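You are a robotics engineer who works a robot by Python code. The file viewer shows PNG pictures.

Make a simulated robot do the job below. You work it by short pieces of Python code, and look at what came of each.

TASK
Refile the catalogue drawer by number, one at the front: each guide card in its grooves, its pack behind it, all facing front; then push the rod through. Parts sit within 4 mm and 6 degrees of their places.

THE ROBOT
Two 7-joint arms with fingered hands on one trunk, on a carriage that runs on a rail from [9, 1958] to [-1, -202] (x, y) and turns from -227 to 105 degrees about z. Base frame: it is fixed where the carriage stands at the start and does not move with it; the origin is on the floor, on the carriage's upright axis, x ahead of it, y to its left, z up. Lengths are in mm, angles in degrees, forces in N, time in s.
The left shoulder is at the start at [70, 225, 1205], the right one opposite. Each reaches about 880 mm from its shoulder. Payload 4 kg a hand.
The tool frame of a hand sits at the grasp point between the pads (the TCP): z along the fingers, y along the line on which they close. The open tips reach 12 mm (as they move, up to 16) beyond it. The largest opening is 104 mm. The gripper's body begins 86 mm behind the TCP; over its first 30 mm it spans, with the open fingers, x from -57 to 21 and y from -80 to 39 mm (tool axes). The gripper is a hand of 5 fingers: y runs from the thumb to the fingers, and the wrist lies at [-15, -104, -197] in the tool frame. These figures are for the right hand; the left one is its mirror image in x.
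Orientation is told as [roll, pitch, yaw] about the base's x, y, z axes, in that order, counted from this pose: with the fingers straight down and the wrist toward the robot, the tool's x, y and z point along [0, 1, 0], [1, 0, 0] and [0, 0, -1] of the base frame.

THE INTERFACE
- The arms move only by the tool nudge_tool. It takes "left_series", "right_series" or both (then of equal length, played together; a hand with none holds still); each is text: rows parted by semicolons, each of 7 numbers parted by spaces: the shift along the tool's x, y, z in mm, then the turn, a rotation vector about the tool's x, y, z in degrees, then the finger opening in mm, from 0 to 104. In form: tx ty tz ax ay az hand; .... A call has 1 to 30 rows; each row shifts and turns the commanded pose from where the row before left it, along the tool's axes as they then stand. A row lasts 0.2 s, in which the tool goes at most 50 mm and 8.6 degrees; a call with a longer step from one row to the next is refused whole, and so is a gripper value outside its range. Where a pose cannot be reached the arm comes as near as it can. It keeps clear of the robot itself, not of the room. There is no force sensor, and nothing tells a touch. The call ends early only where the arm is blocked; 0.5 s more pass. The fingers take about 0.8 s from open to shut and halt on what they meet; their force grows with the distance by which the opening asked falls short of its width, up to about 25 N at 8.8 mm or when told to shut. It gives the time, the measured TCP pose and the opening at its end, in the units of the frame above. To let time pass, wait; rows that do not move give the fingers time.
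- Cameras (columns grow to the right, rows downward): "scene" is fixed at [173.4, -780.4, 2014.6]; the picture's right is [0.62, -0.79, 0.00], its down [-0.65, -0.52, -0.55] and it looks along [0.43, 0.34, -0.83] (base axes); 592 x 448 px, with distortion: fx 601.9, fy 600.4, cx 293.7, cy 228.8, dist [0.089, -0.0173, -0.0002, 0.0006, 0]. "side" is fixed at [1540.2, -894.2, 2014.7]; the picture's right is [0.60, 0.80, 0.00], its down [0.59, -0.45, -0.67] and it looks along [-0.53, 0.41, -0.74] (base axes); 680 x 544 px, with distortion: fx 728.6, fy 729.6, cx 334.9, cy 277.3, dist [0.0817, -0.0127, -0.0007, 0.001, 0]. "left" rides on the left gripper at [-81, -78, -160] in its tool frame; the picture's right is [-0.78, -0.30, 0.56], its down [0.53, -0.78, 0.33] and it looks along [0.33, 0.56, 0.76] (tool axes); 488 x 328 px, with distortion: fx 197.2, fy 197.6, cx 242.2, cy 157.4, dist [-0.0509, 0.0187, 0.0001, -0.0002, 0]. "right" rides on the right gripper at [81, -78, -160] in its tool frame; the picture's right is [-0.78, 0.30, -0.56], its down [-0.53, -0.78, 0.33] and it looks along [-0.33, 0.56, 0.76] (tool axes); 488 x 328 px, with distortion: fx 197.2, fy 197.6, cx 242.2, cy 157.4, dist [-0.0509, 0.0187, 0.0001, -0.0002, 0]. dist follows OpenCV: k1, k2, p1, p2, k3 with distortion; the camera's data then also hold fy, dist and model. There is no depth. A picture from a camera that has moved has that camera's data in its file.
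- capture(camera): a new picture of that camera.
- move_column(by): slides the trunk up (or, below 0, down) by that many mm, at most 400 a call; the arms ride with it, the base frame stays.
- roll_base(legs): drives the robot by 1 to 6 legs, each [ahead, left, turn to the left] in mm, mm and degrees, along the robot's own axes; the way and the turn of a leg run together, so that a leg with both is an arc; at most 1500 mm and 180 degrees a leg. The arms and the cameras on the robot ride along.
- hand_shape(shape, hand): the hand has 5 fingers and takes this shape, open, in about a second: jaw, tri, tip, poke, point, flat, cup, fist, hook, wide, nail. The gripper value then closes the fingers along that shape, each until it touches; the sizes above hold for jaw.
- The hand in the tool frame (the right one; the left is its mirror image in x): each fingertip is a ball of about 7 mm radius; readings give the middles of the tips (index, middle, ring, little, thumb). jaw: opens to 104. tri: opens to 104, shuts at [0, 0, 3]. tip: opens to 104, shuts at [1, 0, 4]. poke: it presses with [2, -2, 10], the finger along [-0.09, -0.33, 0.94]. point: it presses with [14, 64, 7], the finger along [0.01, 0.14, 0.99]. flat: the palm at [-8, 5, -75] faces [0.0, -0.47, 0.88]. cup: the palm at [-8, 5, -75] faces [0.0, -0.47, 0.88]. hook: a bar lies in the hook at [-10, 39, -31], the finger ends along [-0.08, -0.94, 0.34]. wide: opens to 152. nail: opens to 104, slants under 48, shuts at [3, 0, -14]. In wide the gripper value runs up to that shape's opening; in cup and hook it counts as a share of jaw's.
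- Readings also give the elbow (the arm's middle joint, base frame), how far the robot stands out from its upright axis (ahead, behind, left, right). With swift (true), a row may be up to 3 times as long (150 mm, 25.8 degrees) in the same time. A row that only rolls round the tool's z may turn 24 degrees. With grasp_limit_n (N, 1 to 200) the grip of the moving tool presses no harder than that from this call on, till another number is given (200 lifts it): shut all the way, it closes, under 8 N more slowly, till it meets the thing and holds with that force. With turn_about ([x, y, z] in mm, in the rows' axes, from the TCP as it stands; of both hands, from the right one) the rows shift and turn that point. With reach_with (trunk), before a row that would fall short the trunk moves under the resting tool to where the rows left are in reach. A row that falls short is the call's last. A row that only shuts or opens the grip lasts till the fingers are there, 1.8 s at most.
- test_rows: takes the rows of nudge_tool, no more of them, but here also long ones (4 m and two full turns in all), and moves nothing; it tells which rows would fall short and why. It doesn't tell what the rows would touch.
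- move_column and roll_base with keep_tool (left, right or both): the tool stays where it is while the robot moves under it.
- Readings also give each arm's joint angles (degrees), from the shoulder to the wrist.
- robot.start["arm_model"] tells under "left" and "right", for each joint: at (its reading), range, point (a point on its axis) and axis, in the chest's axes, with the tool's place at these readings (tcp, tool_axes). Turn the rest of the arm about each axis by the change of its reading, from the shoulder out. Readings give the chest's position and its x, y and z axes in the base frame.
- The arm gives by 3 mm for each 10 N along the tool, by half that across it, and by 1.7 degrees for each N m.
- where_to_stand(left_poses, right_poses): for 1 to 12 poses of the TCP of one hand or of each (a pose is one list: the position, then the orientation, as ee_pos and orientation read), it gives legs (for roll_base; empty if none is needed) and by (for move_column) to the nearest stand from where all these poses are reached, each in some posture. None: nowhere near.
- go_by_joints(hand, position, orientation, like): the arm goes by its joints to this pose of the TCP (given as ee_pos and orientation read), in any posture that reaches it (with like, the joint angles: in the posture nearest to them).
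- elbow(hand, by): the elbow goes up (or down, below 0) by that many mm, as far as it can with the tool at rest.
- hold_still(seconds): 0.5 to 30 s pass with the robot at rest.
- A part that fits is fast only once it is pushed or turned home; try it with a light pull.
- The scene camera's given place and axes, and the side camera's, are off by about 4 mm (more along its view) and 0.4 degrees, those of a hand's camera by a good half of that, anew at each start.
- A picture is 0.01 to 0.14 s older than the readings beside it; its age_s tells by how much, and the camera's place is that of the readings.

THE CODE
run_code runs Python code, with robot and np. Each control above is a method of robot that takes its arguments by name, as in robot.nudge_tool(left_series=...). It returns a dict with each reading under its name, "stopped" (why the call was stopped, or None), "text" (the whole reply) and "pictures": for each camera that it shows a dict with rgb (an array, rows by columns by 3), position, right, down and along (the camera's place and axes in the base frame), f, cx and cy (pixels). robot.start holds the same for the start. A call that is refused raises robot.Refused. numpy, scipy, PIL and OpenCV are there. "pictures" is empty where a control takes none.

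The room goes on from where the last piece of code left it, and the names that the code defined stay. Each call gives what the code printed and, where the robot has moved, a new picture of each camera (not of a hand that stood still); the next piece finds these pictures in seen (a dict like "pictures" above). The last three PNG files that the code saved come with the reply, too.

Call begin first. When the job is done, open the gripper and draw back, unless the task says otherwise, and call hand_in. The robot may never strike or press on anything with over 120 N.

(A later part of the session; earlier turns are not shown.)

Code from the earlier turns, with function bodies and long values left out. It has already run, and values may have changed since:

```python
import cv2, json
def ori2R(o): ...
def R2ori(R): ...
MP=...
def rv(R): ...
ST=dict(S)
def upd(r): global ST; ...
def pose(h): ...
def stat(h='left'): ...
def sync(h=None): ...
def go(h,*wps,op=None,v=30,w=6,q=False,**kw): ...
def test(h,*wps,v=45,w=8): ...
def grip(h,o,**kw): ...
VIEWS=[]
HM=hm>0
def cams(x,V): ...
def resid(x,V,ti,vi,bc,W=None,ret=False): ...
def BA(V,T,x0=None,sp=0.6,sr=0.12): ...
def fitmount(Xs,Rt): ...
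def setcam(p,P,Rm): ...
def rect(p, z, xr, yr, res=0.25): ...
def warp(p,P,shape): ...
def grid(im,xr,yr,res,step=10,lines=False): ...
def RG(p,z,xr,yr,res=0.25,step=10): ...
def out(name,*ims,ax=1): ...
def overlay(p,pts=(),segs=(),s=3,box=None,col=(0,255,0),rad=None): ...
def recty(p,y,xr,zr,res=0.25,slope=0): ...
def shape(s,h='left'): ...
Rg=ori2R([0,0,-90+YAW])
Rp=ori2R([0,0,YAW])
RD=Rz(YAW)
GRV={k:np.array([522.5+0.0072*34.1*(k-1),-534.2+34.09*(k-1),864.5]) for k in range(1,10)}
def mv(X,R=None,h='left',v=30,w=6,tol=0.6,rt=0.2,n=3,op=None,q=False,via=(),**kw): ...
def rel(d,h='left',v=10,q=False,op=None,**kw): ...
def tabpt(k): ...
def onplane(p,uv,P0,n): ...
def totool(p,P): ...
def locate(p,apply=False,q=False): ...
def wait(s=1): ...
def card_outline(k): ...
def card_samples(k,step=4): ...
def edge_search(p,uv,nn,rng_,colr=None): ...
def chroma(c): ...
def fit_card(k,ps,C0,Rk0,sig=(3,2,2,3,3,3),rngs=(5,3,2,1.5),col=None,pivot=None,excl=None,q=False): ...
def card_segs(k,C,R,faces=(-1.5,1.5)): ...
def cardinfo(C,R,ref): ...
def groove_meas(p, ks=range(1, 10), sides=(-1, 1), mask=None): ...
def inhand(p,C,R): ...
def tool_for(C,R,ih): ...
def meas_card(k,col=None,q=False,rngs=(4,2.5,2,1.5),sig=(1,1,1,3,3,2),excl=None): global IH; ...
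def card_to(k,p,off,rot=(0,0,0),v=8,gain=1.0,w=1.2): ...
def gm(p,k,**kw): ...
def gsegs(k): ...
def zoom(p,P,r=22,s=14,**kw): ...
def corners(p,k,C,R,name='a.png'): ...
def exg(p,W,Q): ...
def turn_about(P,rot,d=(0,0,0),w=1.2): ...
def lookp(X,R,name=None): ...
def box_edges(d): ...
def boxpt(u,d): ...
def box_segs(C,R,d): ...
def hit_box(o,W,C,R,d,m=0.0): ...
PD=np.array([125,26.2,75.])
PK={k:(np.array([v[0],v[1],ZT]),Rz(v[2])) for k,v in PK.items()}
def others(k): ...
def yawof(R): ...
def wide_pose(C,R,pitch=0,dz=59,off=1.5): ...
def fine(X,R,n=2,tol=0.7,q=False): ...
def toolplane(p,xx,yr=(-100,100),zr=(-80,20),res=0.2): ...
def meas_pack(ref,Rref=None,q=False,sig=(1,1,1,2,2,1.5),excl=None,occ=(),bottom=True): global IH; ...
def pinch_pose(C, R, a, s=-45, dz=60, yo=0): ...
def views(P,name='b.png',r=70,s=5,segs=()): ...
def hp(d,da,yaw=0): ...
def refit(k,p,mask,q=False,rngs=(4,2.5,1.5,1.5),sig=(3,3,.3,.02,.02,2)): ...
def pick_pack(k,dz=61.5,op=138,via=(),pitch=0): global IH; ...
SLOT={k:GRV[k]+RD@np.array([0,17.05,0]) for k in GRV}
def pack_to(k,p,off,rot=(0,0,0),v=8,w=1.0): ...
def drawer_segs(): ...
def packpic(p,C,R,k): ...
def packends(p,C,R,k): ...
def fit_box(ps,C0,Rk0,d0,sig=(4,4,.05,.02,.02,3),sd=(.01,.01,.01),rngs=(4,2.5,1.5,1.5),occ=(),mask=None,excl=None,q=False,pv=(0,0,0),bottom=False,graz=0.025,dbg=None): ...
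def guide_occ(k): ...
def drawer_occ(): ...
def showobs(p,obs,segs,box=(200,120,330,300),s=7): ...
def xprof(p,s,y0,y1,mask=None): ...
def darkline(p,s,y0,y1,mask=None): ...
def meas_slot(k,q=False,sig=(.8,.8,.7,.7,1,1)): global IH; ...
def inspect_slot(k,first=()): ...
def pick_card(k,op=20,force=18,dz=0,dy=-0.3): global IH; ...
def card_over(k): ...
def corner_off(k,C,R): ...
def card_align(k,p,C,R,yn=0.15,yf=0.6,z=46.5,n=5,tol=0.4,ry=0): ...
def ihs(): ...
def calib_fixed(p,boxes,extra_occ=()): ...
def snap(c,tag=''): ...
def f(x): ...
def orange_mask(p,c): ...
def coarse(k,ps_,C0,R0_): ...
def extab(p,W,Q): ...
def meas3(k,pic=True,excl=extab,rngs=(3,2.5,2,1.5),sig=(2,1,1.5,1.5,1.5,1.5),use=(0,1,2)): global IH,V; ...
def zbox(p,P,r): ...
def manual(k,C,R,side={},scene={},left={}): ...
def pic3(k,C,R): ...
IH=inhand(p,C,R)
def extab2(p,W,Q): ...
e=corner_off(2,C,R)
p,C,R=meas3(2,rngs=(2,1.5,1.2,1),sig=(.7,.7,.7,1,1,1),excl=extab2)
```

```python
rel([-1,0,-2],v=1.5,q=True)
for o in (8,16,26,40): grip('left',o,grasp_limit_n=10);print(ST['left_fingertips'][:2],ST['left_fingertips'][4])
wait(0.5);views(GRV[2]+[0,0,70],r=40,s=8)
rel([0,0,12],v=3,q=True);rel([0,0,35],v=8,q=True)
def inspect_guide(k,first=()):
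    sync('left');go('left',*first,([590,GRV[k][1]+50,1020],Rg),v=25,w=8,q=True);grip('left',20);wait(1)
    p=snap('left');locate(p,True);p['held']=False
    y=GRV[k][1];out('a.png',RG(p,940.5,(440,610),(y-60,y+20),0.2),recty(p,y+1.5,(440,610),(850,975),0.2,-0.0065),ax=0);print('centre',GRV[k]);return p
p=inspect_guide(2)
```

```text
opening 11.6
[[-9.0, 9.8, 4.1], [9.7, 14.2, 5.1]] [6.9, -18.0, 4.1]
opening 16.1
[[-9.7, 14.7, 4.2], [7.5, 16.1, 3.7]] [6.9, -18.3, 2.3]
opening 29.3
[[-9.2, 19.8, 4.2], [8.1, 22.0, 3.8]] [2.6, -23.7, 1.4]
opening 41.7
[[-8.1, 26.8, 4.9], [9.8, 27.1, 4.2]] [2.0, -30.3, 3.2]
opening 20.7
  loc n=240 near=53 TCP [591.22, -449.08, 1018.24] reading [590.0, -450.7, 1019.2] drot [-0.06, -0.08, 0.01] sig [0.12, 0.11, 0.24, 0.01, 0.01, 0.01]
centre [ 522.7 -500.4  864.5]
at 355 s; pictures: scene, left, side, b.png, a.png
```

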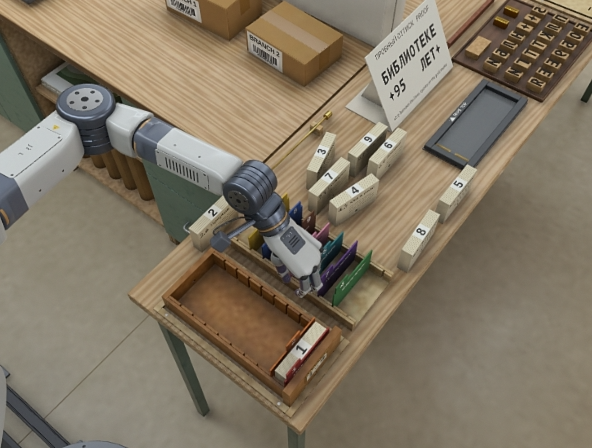

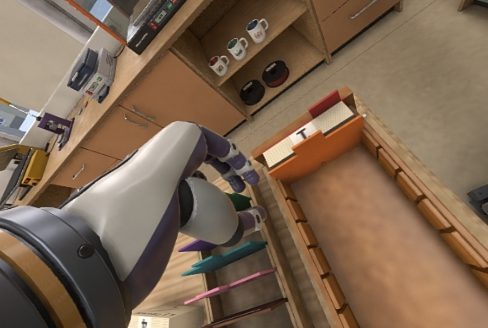

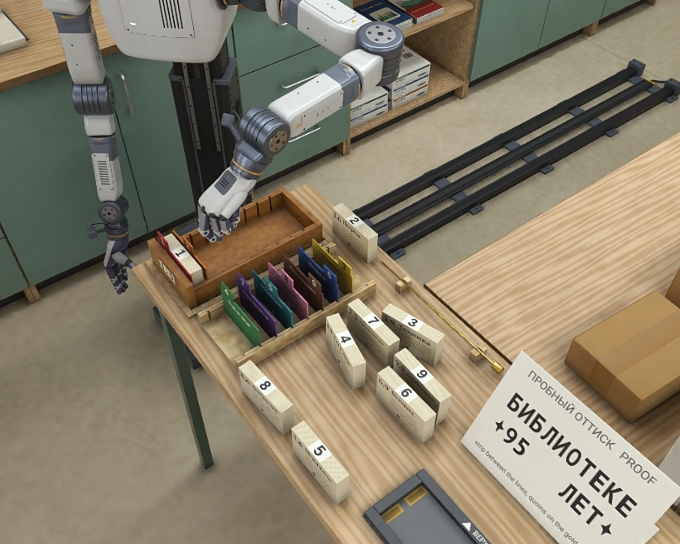

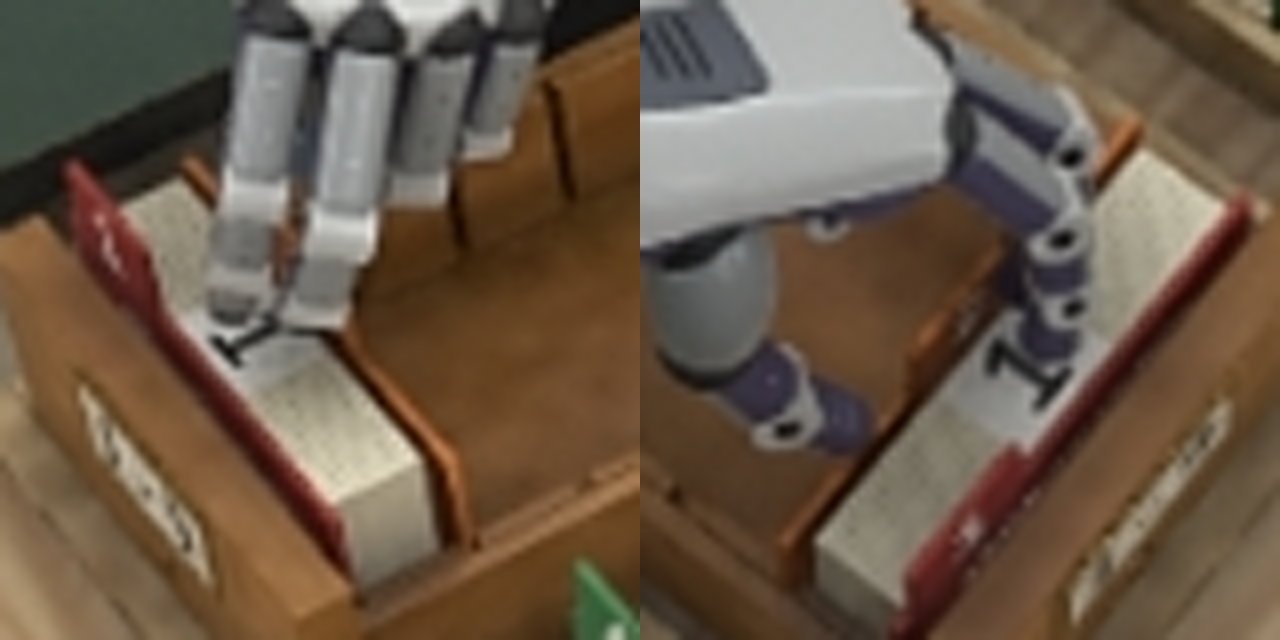

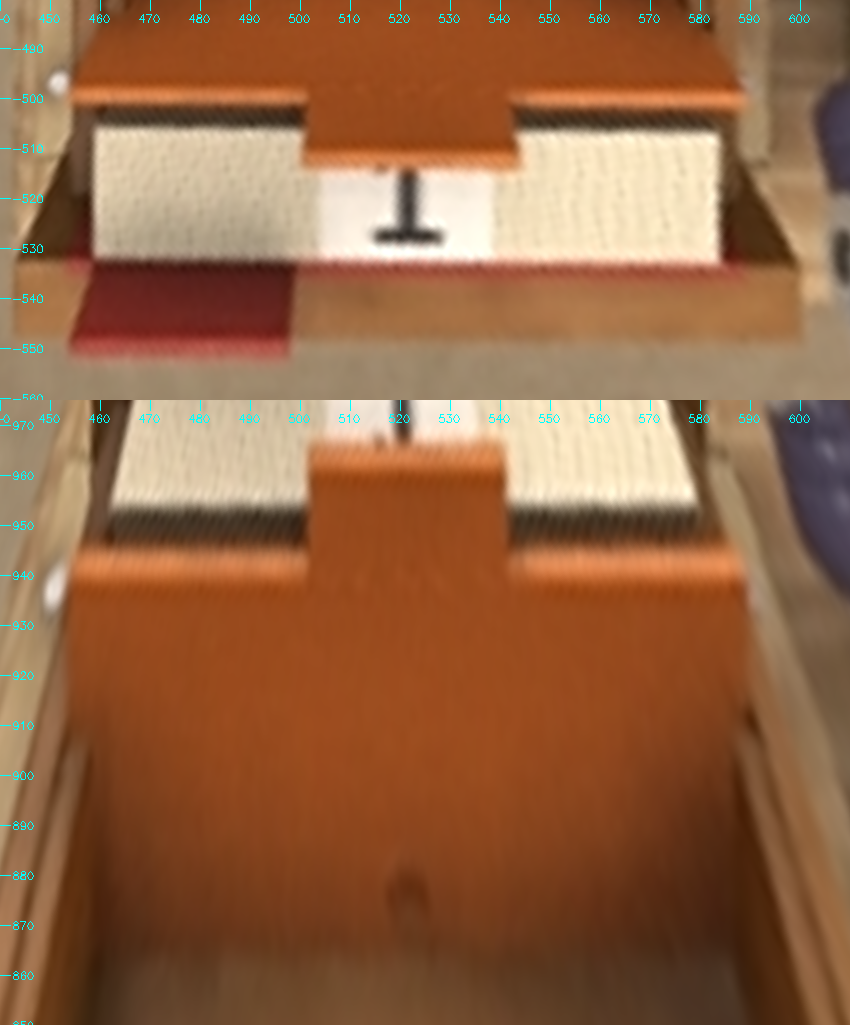

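```python
def drawer_check(p,mask=HM):
    print('dark',[[darkline(p,s,a,b,mask) for a,b in((40,110),(110,200),(200,300))] for s in(-1,1)])
    g=groove_meas(p,range(3,10),mask=mask);print({kk:float(v[0]) for kk,v in g.items()})
drawer_check(p)
go('left',([585,-330,1010],Rg),q=True);wait(1);p2=snap('left');locate(p2,True);drawer_check(p2)
out('a.png',*[RG(q_,908,(425,625),(-330,-190),0.3) for q_ in(VIEWS[2],p2)]);out('b.png',*[RG(q_,872,(415,625),(-330,-190),0.3) for q_ in(VIEWS[2],p2)])
```

```text
dark [[69.6, 69.7, None], [68.7, 68.8, 68.8]]
{(-1, 3): -0.35, (-1, 4): -0.15, (-1, 5): -0.15, (-1, 6): -0.1, (1, 3): -0.3, (1, 4): -0.3, (1, 5): -0.3, (1, 6): -0.3, (1, 7): -0.2}
  loc n=222 near=57 TCP [586.1, -327.68, 1009.51] reading [584.2, -329.4, 1010.5] drot [-0.07, -0.05, 0.01] sig [0.12, 0.11, 0.2, 0.01, 0.01, 0.01]
dark [[69.8, 69.9, 69.9], [68.8, 69.1, 69.1]]
{(-1, 3): -0.7, (-1, 4): -0.65, (-1, 5): -0.6, (-1, 6): -0.5, (-1, 7): -0.4, (-1, 8): -0.25, (-1, 9): -0.1, (1, 3): -0.85, (1, 4): -0.95, (1, 5): -0.8, (1, 6): -0.75, (1, 7): -0.45, (1, 8): -0.4, (1, 9): -0.35}
at 358 s; pictures: scene, left, side, a.png, b.png
```

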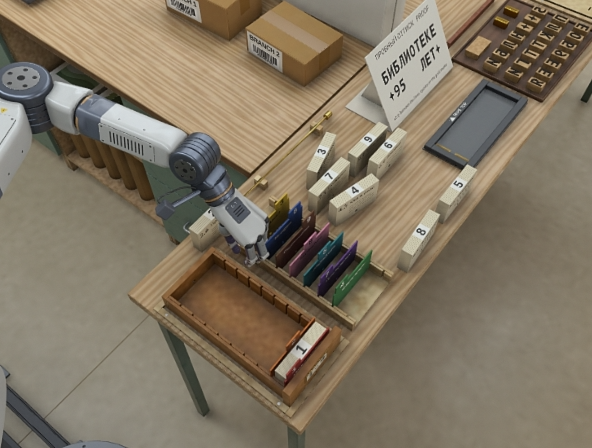

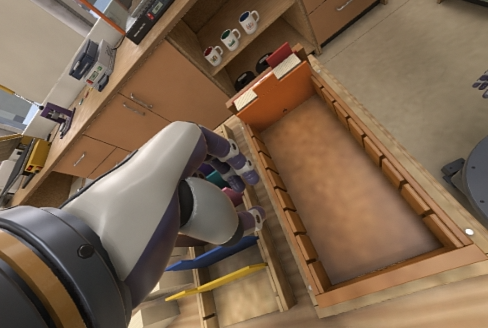

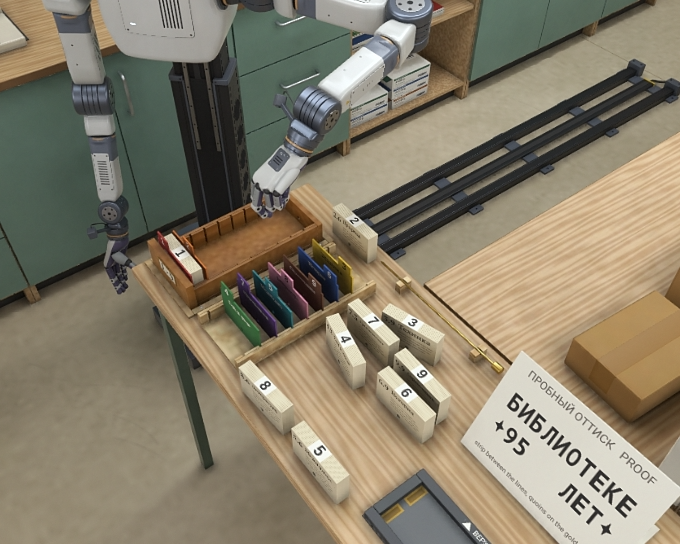

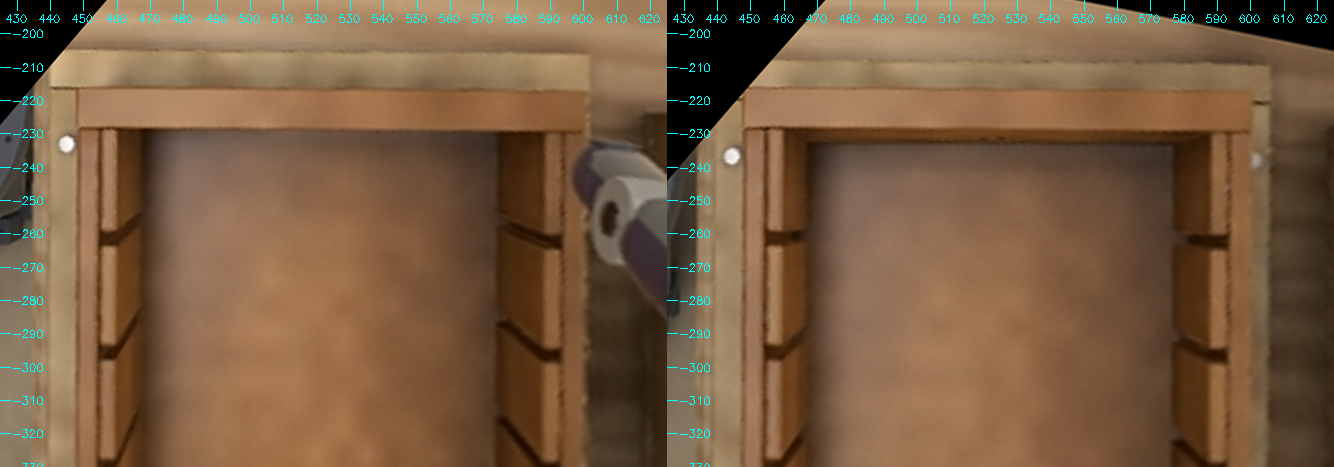

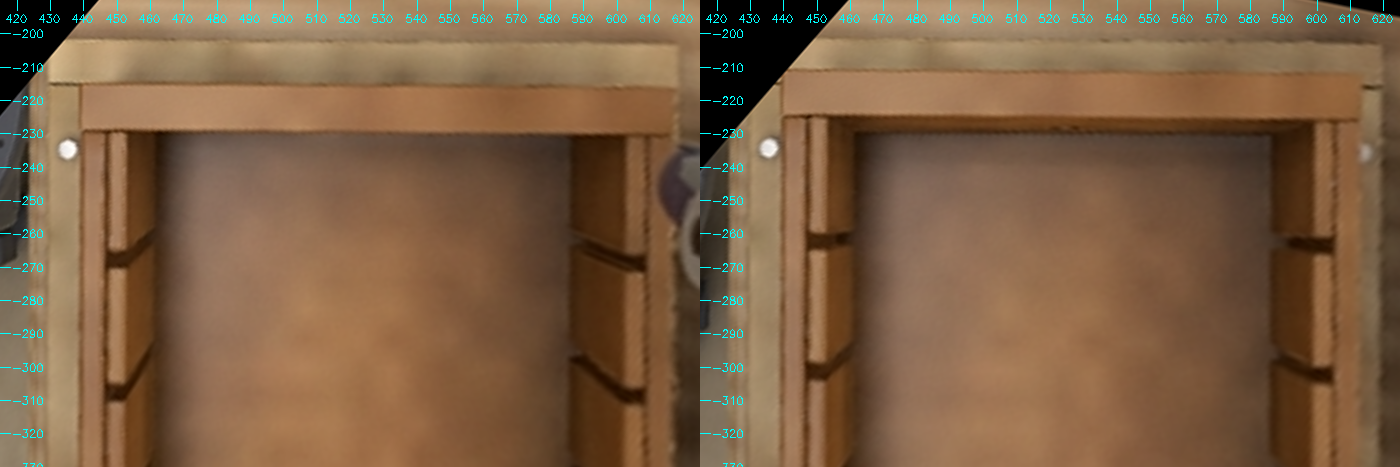

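```python
import inspect
stat()
a=snap('side');b=snap('scene');out('a.png',cv2.resize(a['rgb'],None,fx=2,fy=2));out('b.png',cv2.resize(b['rgb'],None,fx=2,fy=2))
```

```text
left t=358 [ 584.2 -329.4 1010.5] [  0.    0.4 -90.1] open 20.7 q [ 73.  78. -80. 109.  96. -50. -19.] elb [ 504.   79. 1240.] base [2.9, -198.1, -45.5] chest z 1259.8
at 358 s; pictures: a.png, b.png
```

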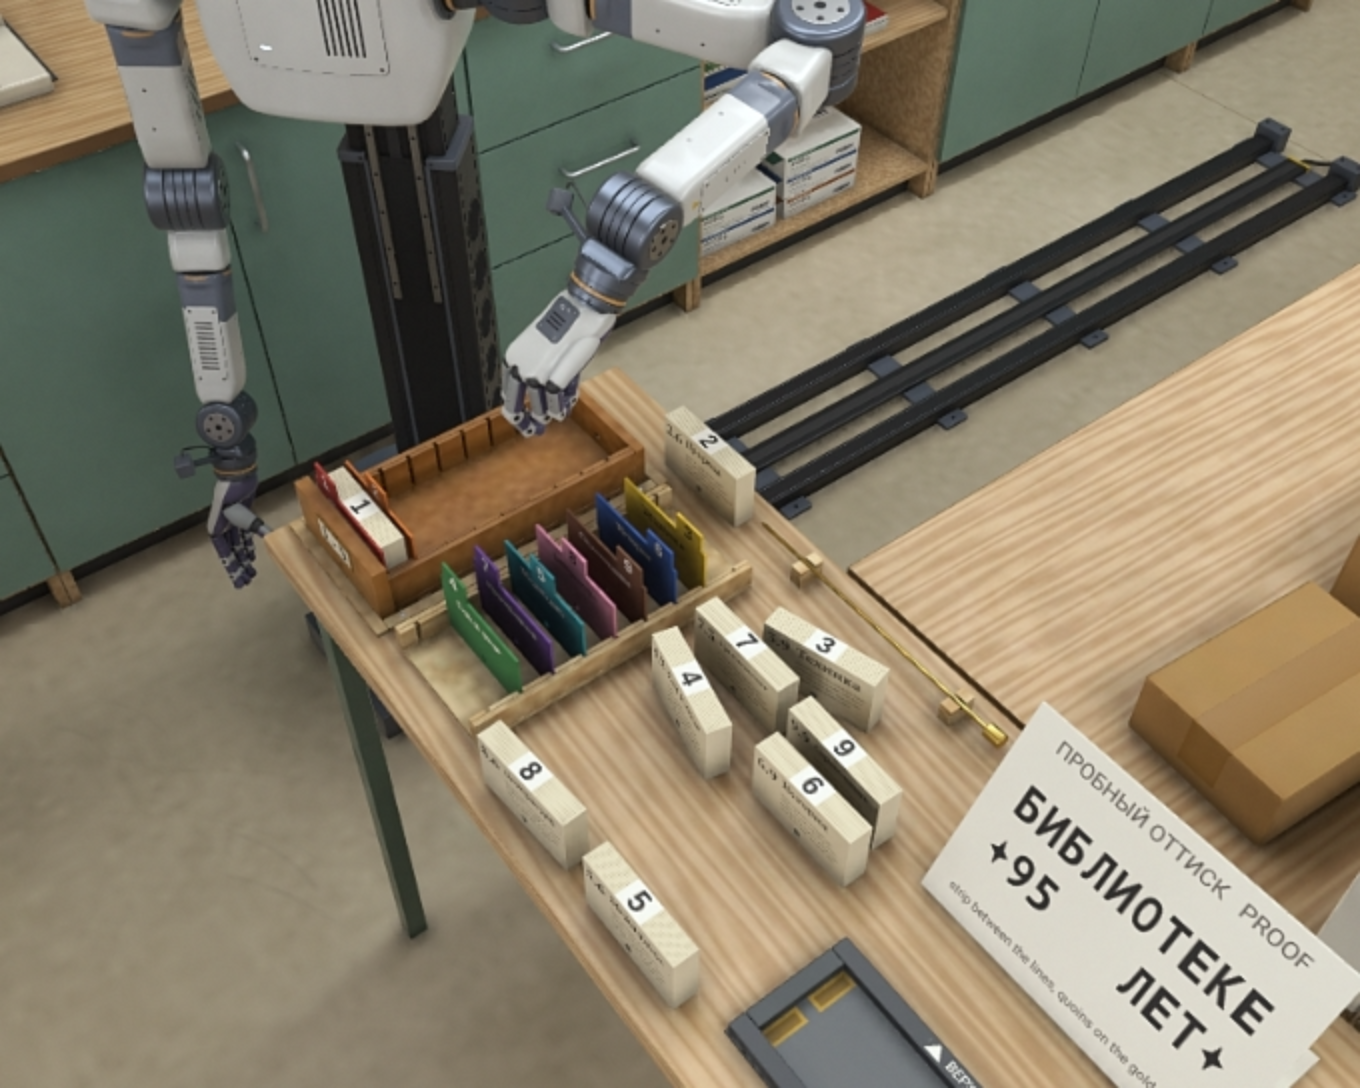

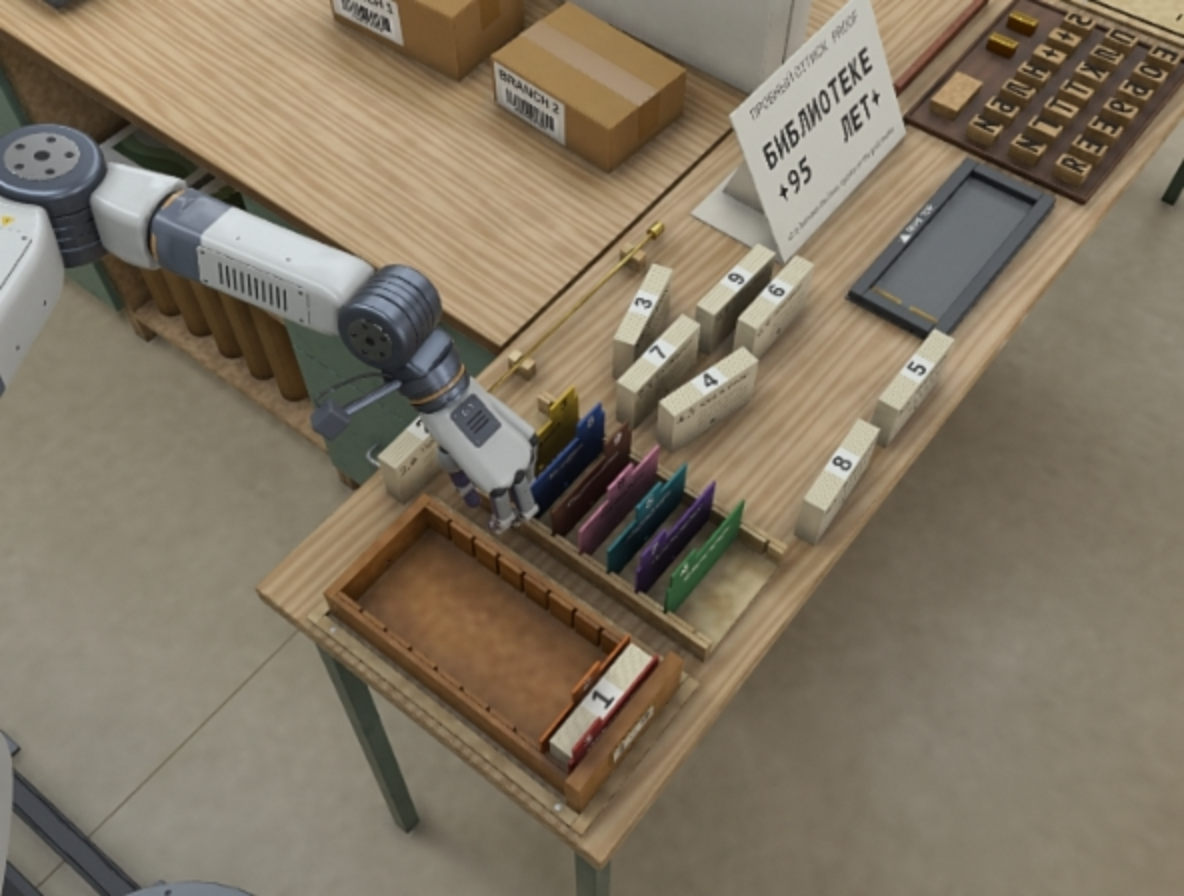

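```python
sync('left');X,R=wide_pose(*PK[2],dz=61.5);print(X,R2ori(R))
Xs,Rs=wide_pose(SLOT[2],RD,dz=61.5)
Xc,Rc0=pose('left')
test('left',([600,-300,1050],Rp),(X+[0,0,85],R),(X,R),(X+[0,0,130],R),(Xs+[0,14,125],Rs),(Xs,Rs))
```

```text
[ 655.9 -174.5  921. ] [ 0.  -0.   0.2]
every row is in reach
left fingertips at the last pose, as now bent (base frame): [[540.0, -494.0, 921.0], [540.0, -476.0, 922.0], [516.0, -459.0, 980.0], [515.0, -447.0, 987.0], [505.0, -485.0, 922.0]]
at 358 s; pictures: scene, side
```

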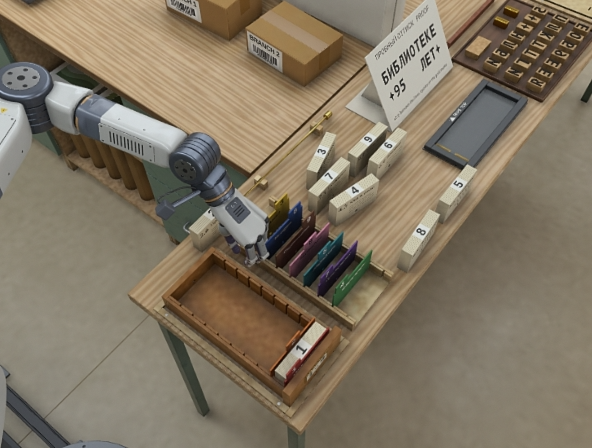

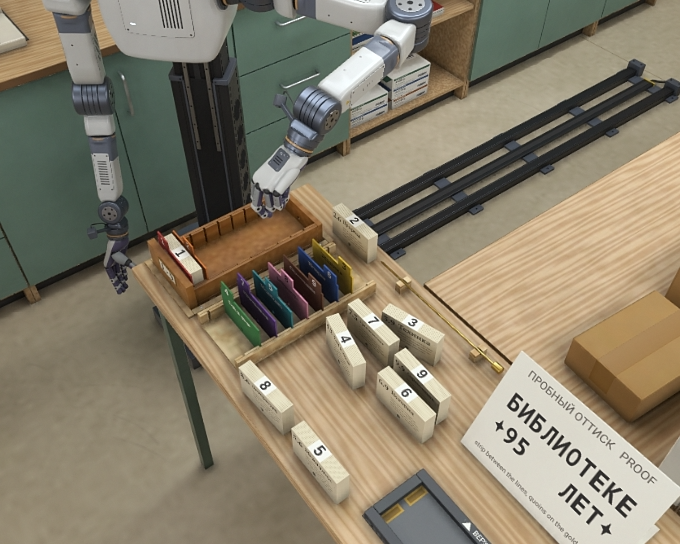

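```python
sync('left');go('left',([610,-270,1050],Rp),v=25,w=8)
p,C,R=pick_pack(2)
```

```text
left t=360 [ 611.  -269.8 1049.2] [-0.6  0.1 -0.3] open 20.7 q [ 77.  76. -79. 125.  50. -92.  93.] elb [ 508.   69. 1243.] base [2.9, -198.1, -45.5] chest z 1259.6
   err [ 1.   0.2 -0.8] [-0.6  0.1  0.1]
wide 145.1 [[-6.6, 78.7, -13.1], [10.6, 78.9, -10.2], [27.4, 73.5, -12.0], [46.9, 69.4, -28.8], [0.7, -81.3, -11.6]]
opening 139.0
  approach err [-0.2  1.4 -0.6] [ 0.3 -0.  -0.2]
  approach err [-0.4 -0.9  0.4] [0.3 0.  0.2]
opening 117.7
  loc n=115 near=8 TCP [657.08, -174.16, 937.95] reading [656.3, -175.2, 938.8] drot [0.03, 0.13, -0.08] sig [0.21, 0.23, 0.35, 0.03, 0.03, 0.02]
  box [ 657.8 -171.2  873.8] rot [0.86, 0.41, 0.44] sd [0.1, 0.18, 0.41, 0.09, 0.13, 0.07] n [105] med [0.12]
  pack off [1.45, 0.89, 14.27] rot [0.86, 0.41, 0.65] IH [ 3.   1.1 64.2] open 118.4
[[-7.3, 69.6, -3.5], [9.4, 67.6, 0.9], [27.0, 59.3, 0.6], [42.6, 56.4, -19.3], [-0.1, -68.3, -3.2]]
left t=372 [ 656.3 -175.2  938.8] [-0.1  0.2  0.6] open 118.4 q [ 62.  88. -85. 118.  38. -67.  93.] elb [ 467.  127. 1244.] base [2.9, -198.1, -45.5] chest z 1259.6
at 372 s; pictures: scene, left, side, a.png
```

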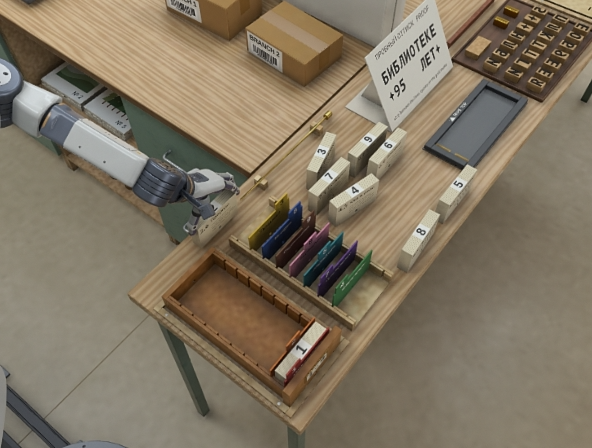

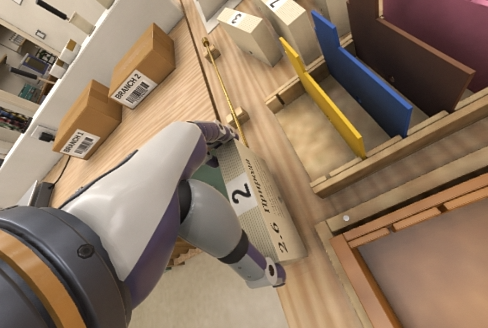

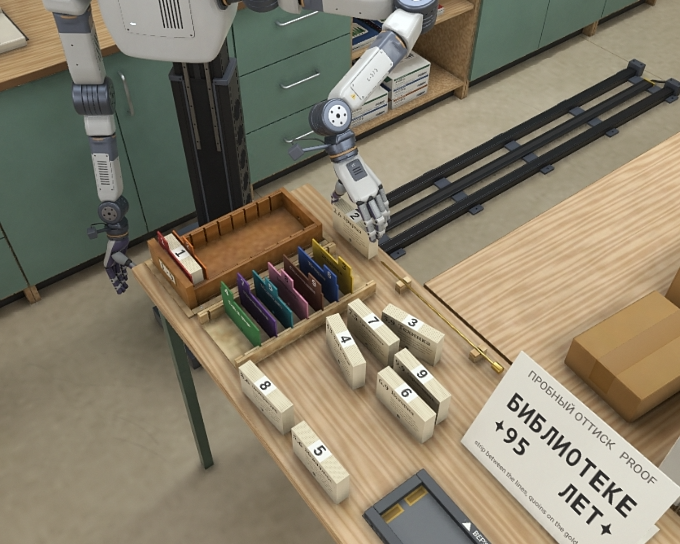

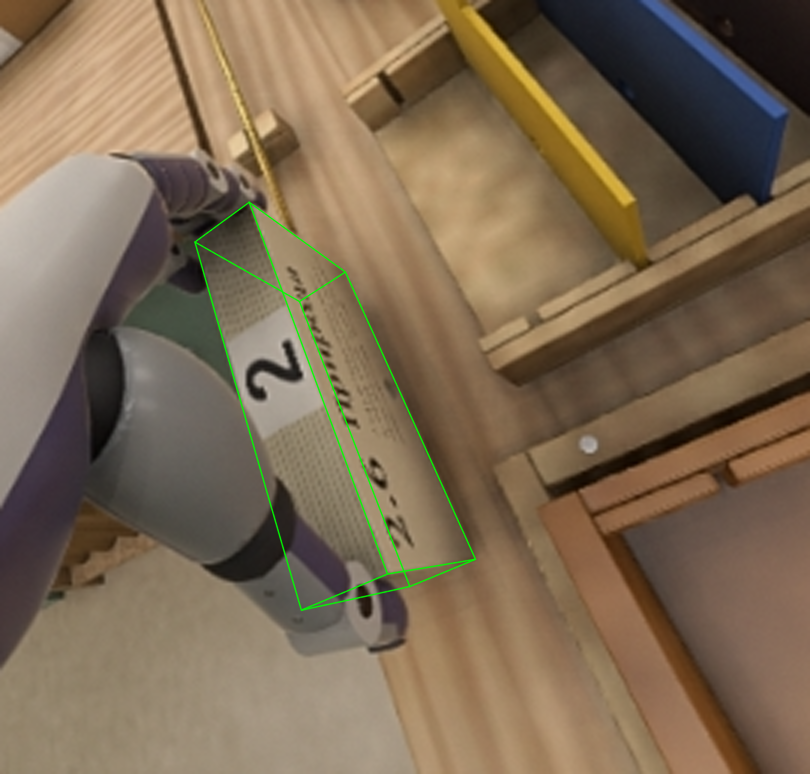

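```python
print(MP['left']['rng'].T)
def pack_over(k,dy=14,via=()):
    global IH
    IH=(IH[0]+[0,-1.5,0],IH[1])
    Xt,Rt=tool_for(SLOT[k]+RD@[0,dy,54],RD,IH);sync('left');X,R_=pose('left')
    r=go('left',(np.r_[X[:2],1050],R_,15),*via,(np.r_[Xt[:2],1050],Rt),(Xt,Rt,12),v=22,q=True)
    if r.get('stopped') or np.linalg.norm(pose('left')[0]-Xt)>6: stat();raise RuntimeError('carry')
    wait(1);p,C,R=meas_slot(k,sig=(1.2,1.5,.7,.7,1,1));stat();return p,C,R
p,C,R=pack_over(2)
out('a.png',showobs(p,p['obs'],box_segs(C,R,PD),box=(190,110,340,310),s=5))
```

```text
[[ -66.  -23. -147.    2. -164. -115. -172.]
 [ 170.  147.  147.  144.  164.  115.  172.]]
  TCP [ 521.9 -471.8  981.1] dl [70.2, 70.0] pack off [-2.2 14.7 52.7] rot [ 1.2  0.7 -0.2] IH [ 4.5 -1.3 63.8] open 117.2 n 118
left t=379 [ 521.  -471.2  980.6] [-1.2 -0.3 -0.3] open 117.2 q [  78.   37.  -89.  107.   44. -101.  113.] elb [ 535. -157. 1198.] base [2.9, -198.1, -45.5] chest z 1259.8
at 379 s; pictures: scene, left, side, a.png
```

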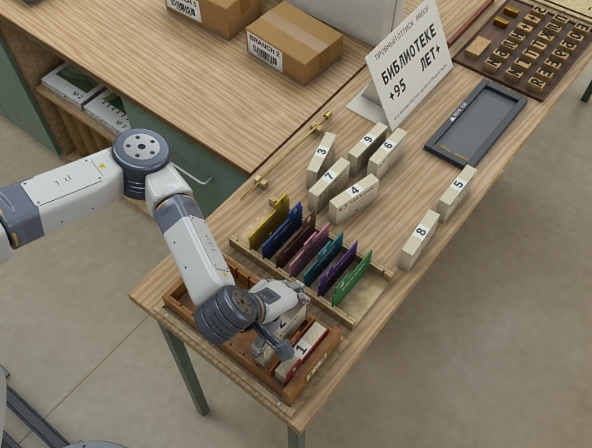

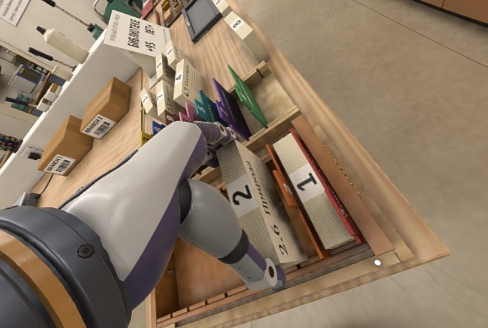

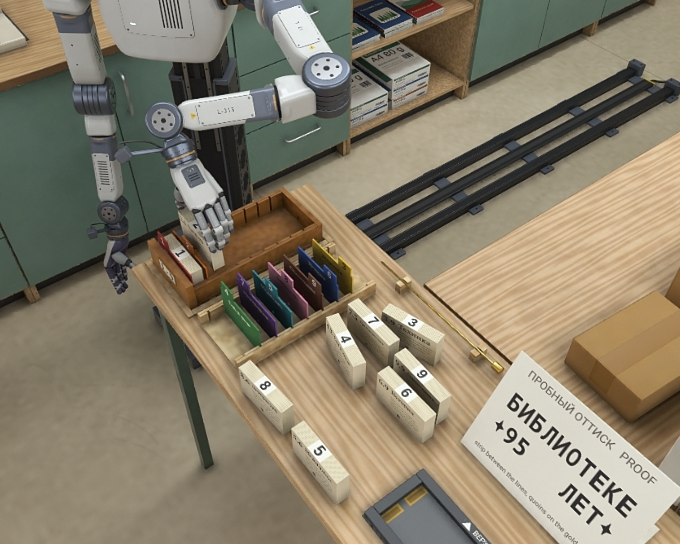

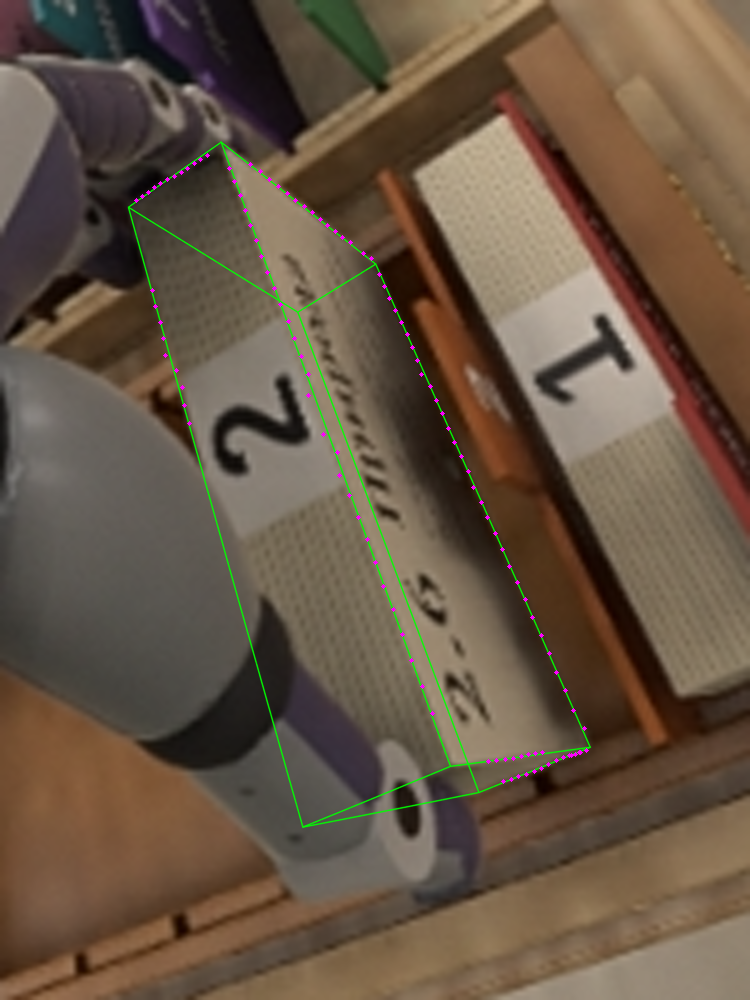

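```python
def pack_align(k,p,dy=6,n=4,z=46):
    for i in range(n):
        pack_to(k,p,[0,dy,z],v=5);p,C,R=meas_slot(k)
        e=RD.T@(C-SLOT[k]);r_=np.degrees(rv(RD.T@R))
        if abs(e[0])<0.5 and abs(r_[2])<0.8 and abs(r_[1])<0.6: break
    return p,C,R
p,C,R=pack_align(2,p)
pack_to(2,p,[0,6,37],v=3);p,C,R=meas_slot(2);packends(p,C,R,2)
```

```text
TCP [ 523.5 -478.8  974.6] dl [70.4, 70.4] pack off [ 0.1  6.  45.9] rot [-0.2  0.1  0.3] IH [ 3.9 -1.4 64. ] open 117.1 n 87
  TCP [ 522.8 -477.6  965.2] dl [70.0, 69.8] pack off [-0.4  8.  36.1] rot [-0.1  0.1 -0.2] IH [ 4.6 -1.3 64.5] open 117.1 n 84
at 383 s; pictures: scene, left, side, a.png
```

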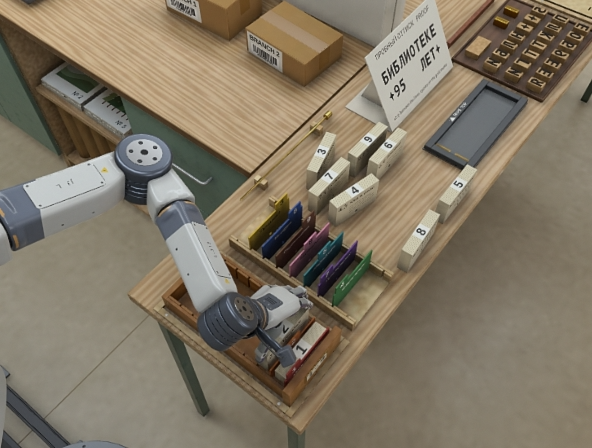

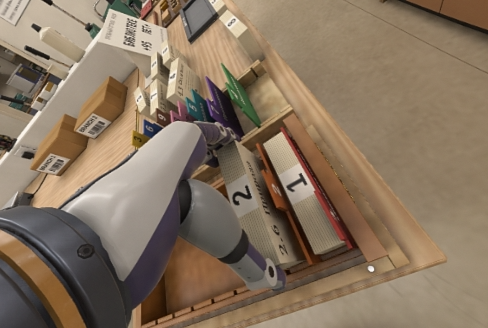

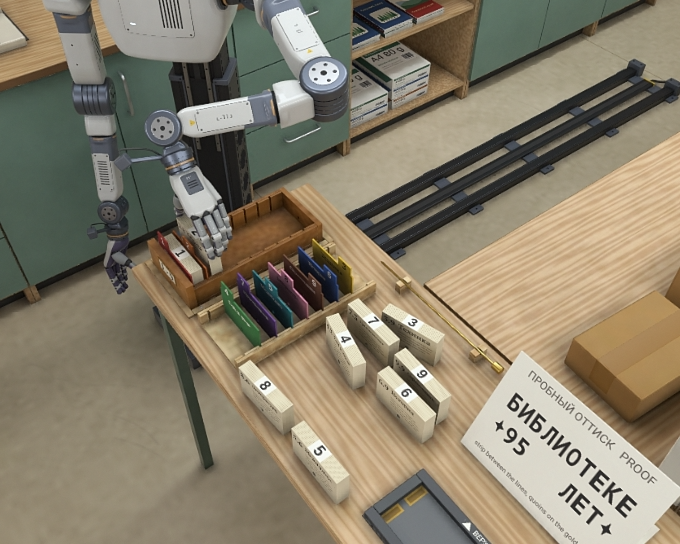

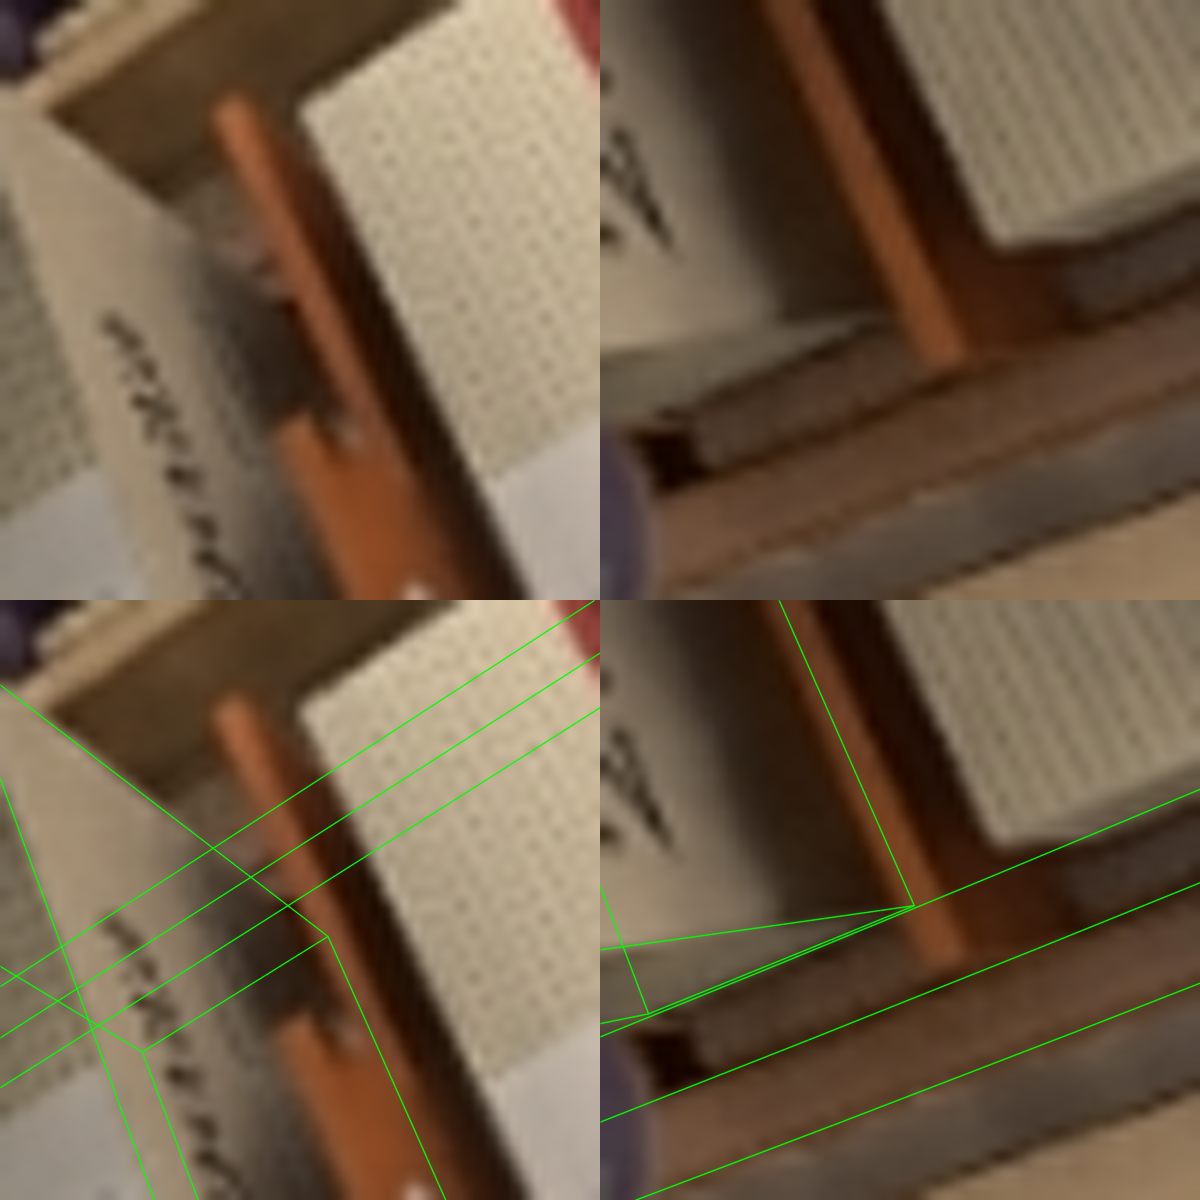

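```python
pack_to(2,p,[0,4,4],v=6);p,C,R=meas_slot(2)
pack_to(2,p,[0,-0.5,2],v=3);p,C,R=meas_slot(2)
out('a.png',showobs(p,p['obs'],box_segs(C,R,PD),box=(190,110,340,310),s=5))
```

```text
TCP [ 523.4 -483.5  933.4] dl [70.0, 69.9] pack off [0.5 3.1 4.2] rot [ 1.1 -0.5 -0.1] IH [ 5.5 -1.  64.5] open 117.0 n 38
  TCP [ 523.9 -484.6  930. ] dl [69.2, 69.4] pack off [0.9 2.  0.7] rot [ 1.  -0.7 -0.2] IH [ 6.4 -0.9 64.5] open 117.0 n 30
at 387 s; pictures: scene, left, side, a.png
```

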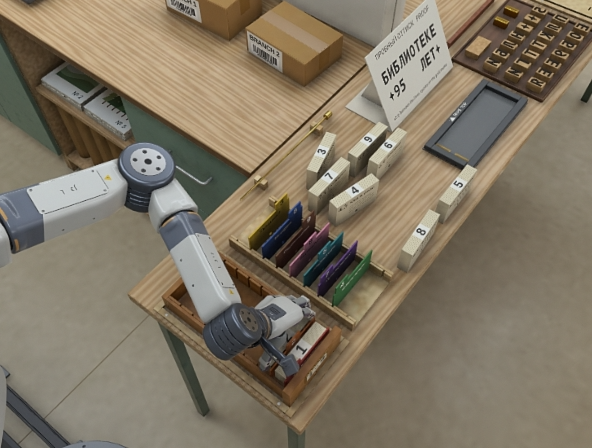

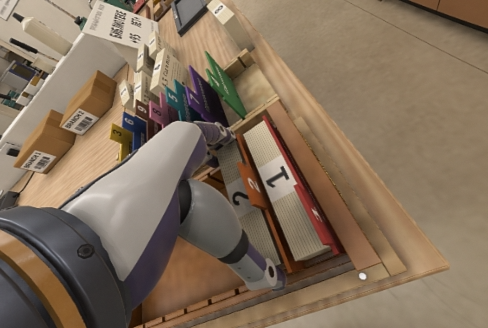

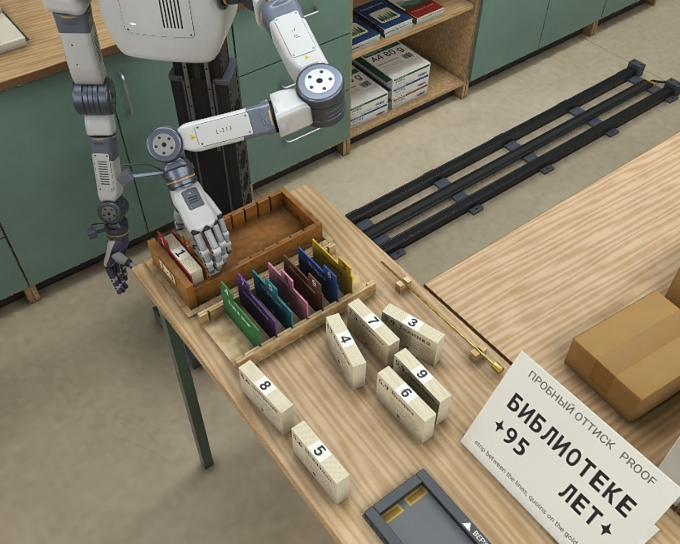

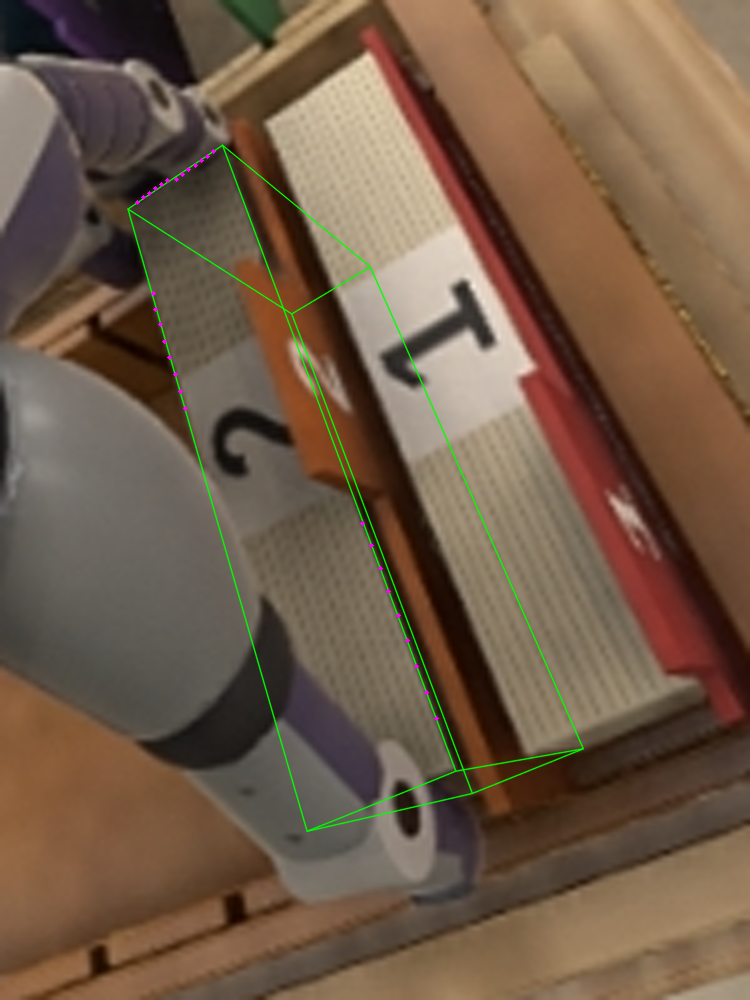

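```python
def pack_release(k,dy=0,dz=-2.5):
    rel([0,dy,dz],v=2,q=True);wait(0.8)
    grip('left',126);wait(0.4);grip('left',141);wait(0.4)
    rel([0,1.5 if k<9 else 0,8],v=3,q=True);rel([0,0,50],v=10,q=True)
    return inspect_slot(k,first=[([540,SLOT[k][1]+27,1030],ori2R([0,0,-20]))])
p,C,R=pack_release(2,dy=-0.8);PK[2]=(C,R)
```

```text
opening 129.7
Traceback (most recent call last):
  File "code89", line 6, in <module>
    p,C,R=pack_release(2,dy=-0.8);PK[2]=(C,R)
          ~~~~~~~~~~~~^^^^^^^^^^^
  File "code89", line 3, in pack_release
    grip('left',126);wait(0.4);grip('left',141);wait(0.4)
                     ~~~~^^^^^
  File "code29", line 2, in wait
    def wait(s=1): upd(robot.hold_still(seconds=s))
                       ~~~~~~~~~~~~~~~~^^^^^^^^^^^
Refused: 0.4 is not a number from 0.5 to 30
at 390 s; pictures: scene, left, side
```

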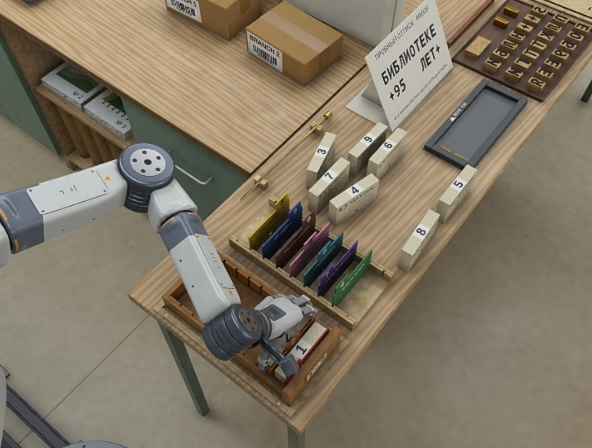

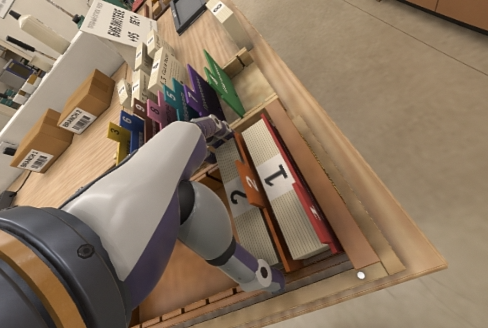

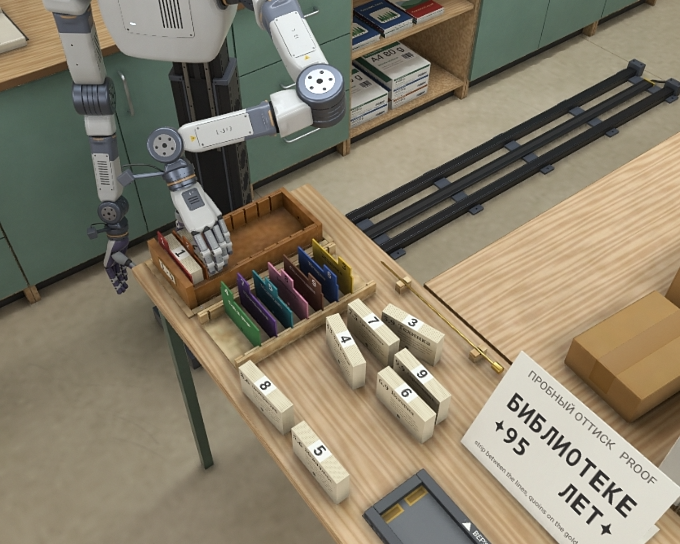

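```python
def wait(s=1): upd(robot.hold_still(seconds=max(0.5,s)))
k=2
grip('left',141);wait(0.5)
rel([0,1.5,8],v=3,q=True);rel([0,0,50],v=10,q=True)
p,C,R=inspect_slot(k,first=[([540,SLOT[k][1]+27,1030],ori2R([0,0,-20]))]);PK[2]=(C,R)
```

```text
opening 141.5
tri 97.5 [[-9.0, 58.9, 2.9], [9.0, 59.8, 3.7], [25.3, -6.7, -49.5], [36.3, -9.9, -54.2], [0.6, -59.6, 1.9]]
opening 19.5
  loc n=196 near=26 TCP [595.79, -491.97, 1003.14] reading [595.7, -492.0, 1002.6] drot [0.16, -0.11, 0.09] sig [0.17, 0.15, 0.35, 0.02, 0.01, 0.01]
  box [ 523.4 -482.9  865.1] rot [-0.09, 0.11, -0.43] sd [0.14, 0.07, 0.22, 0.06, 0.15, 0.06] n [111] med [0.07]
pack 2 off [0.49, 0.41, 0.55] rot [-0.09, 0.11, -0.05]
  grooves {(-1, 3): -0.15, (-1, 4): -0.2, (-1, 5): -0.1, (1, 3): -0.4, (1, 4): -0.4, (1, 5): -0.3}
at 401 s; pictures: scene, left, side, a.png
```

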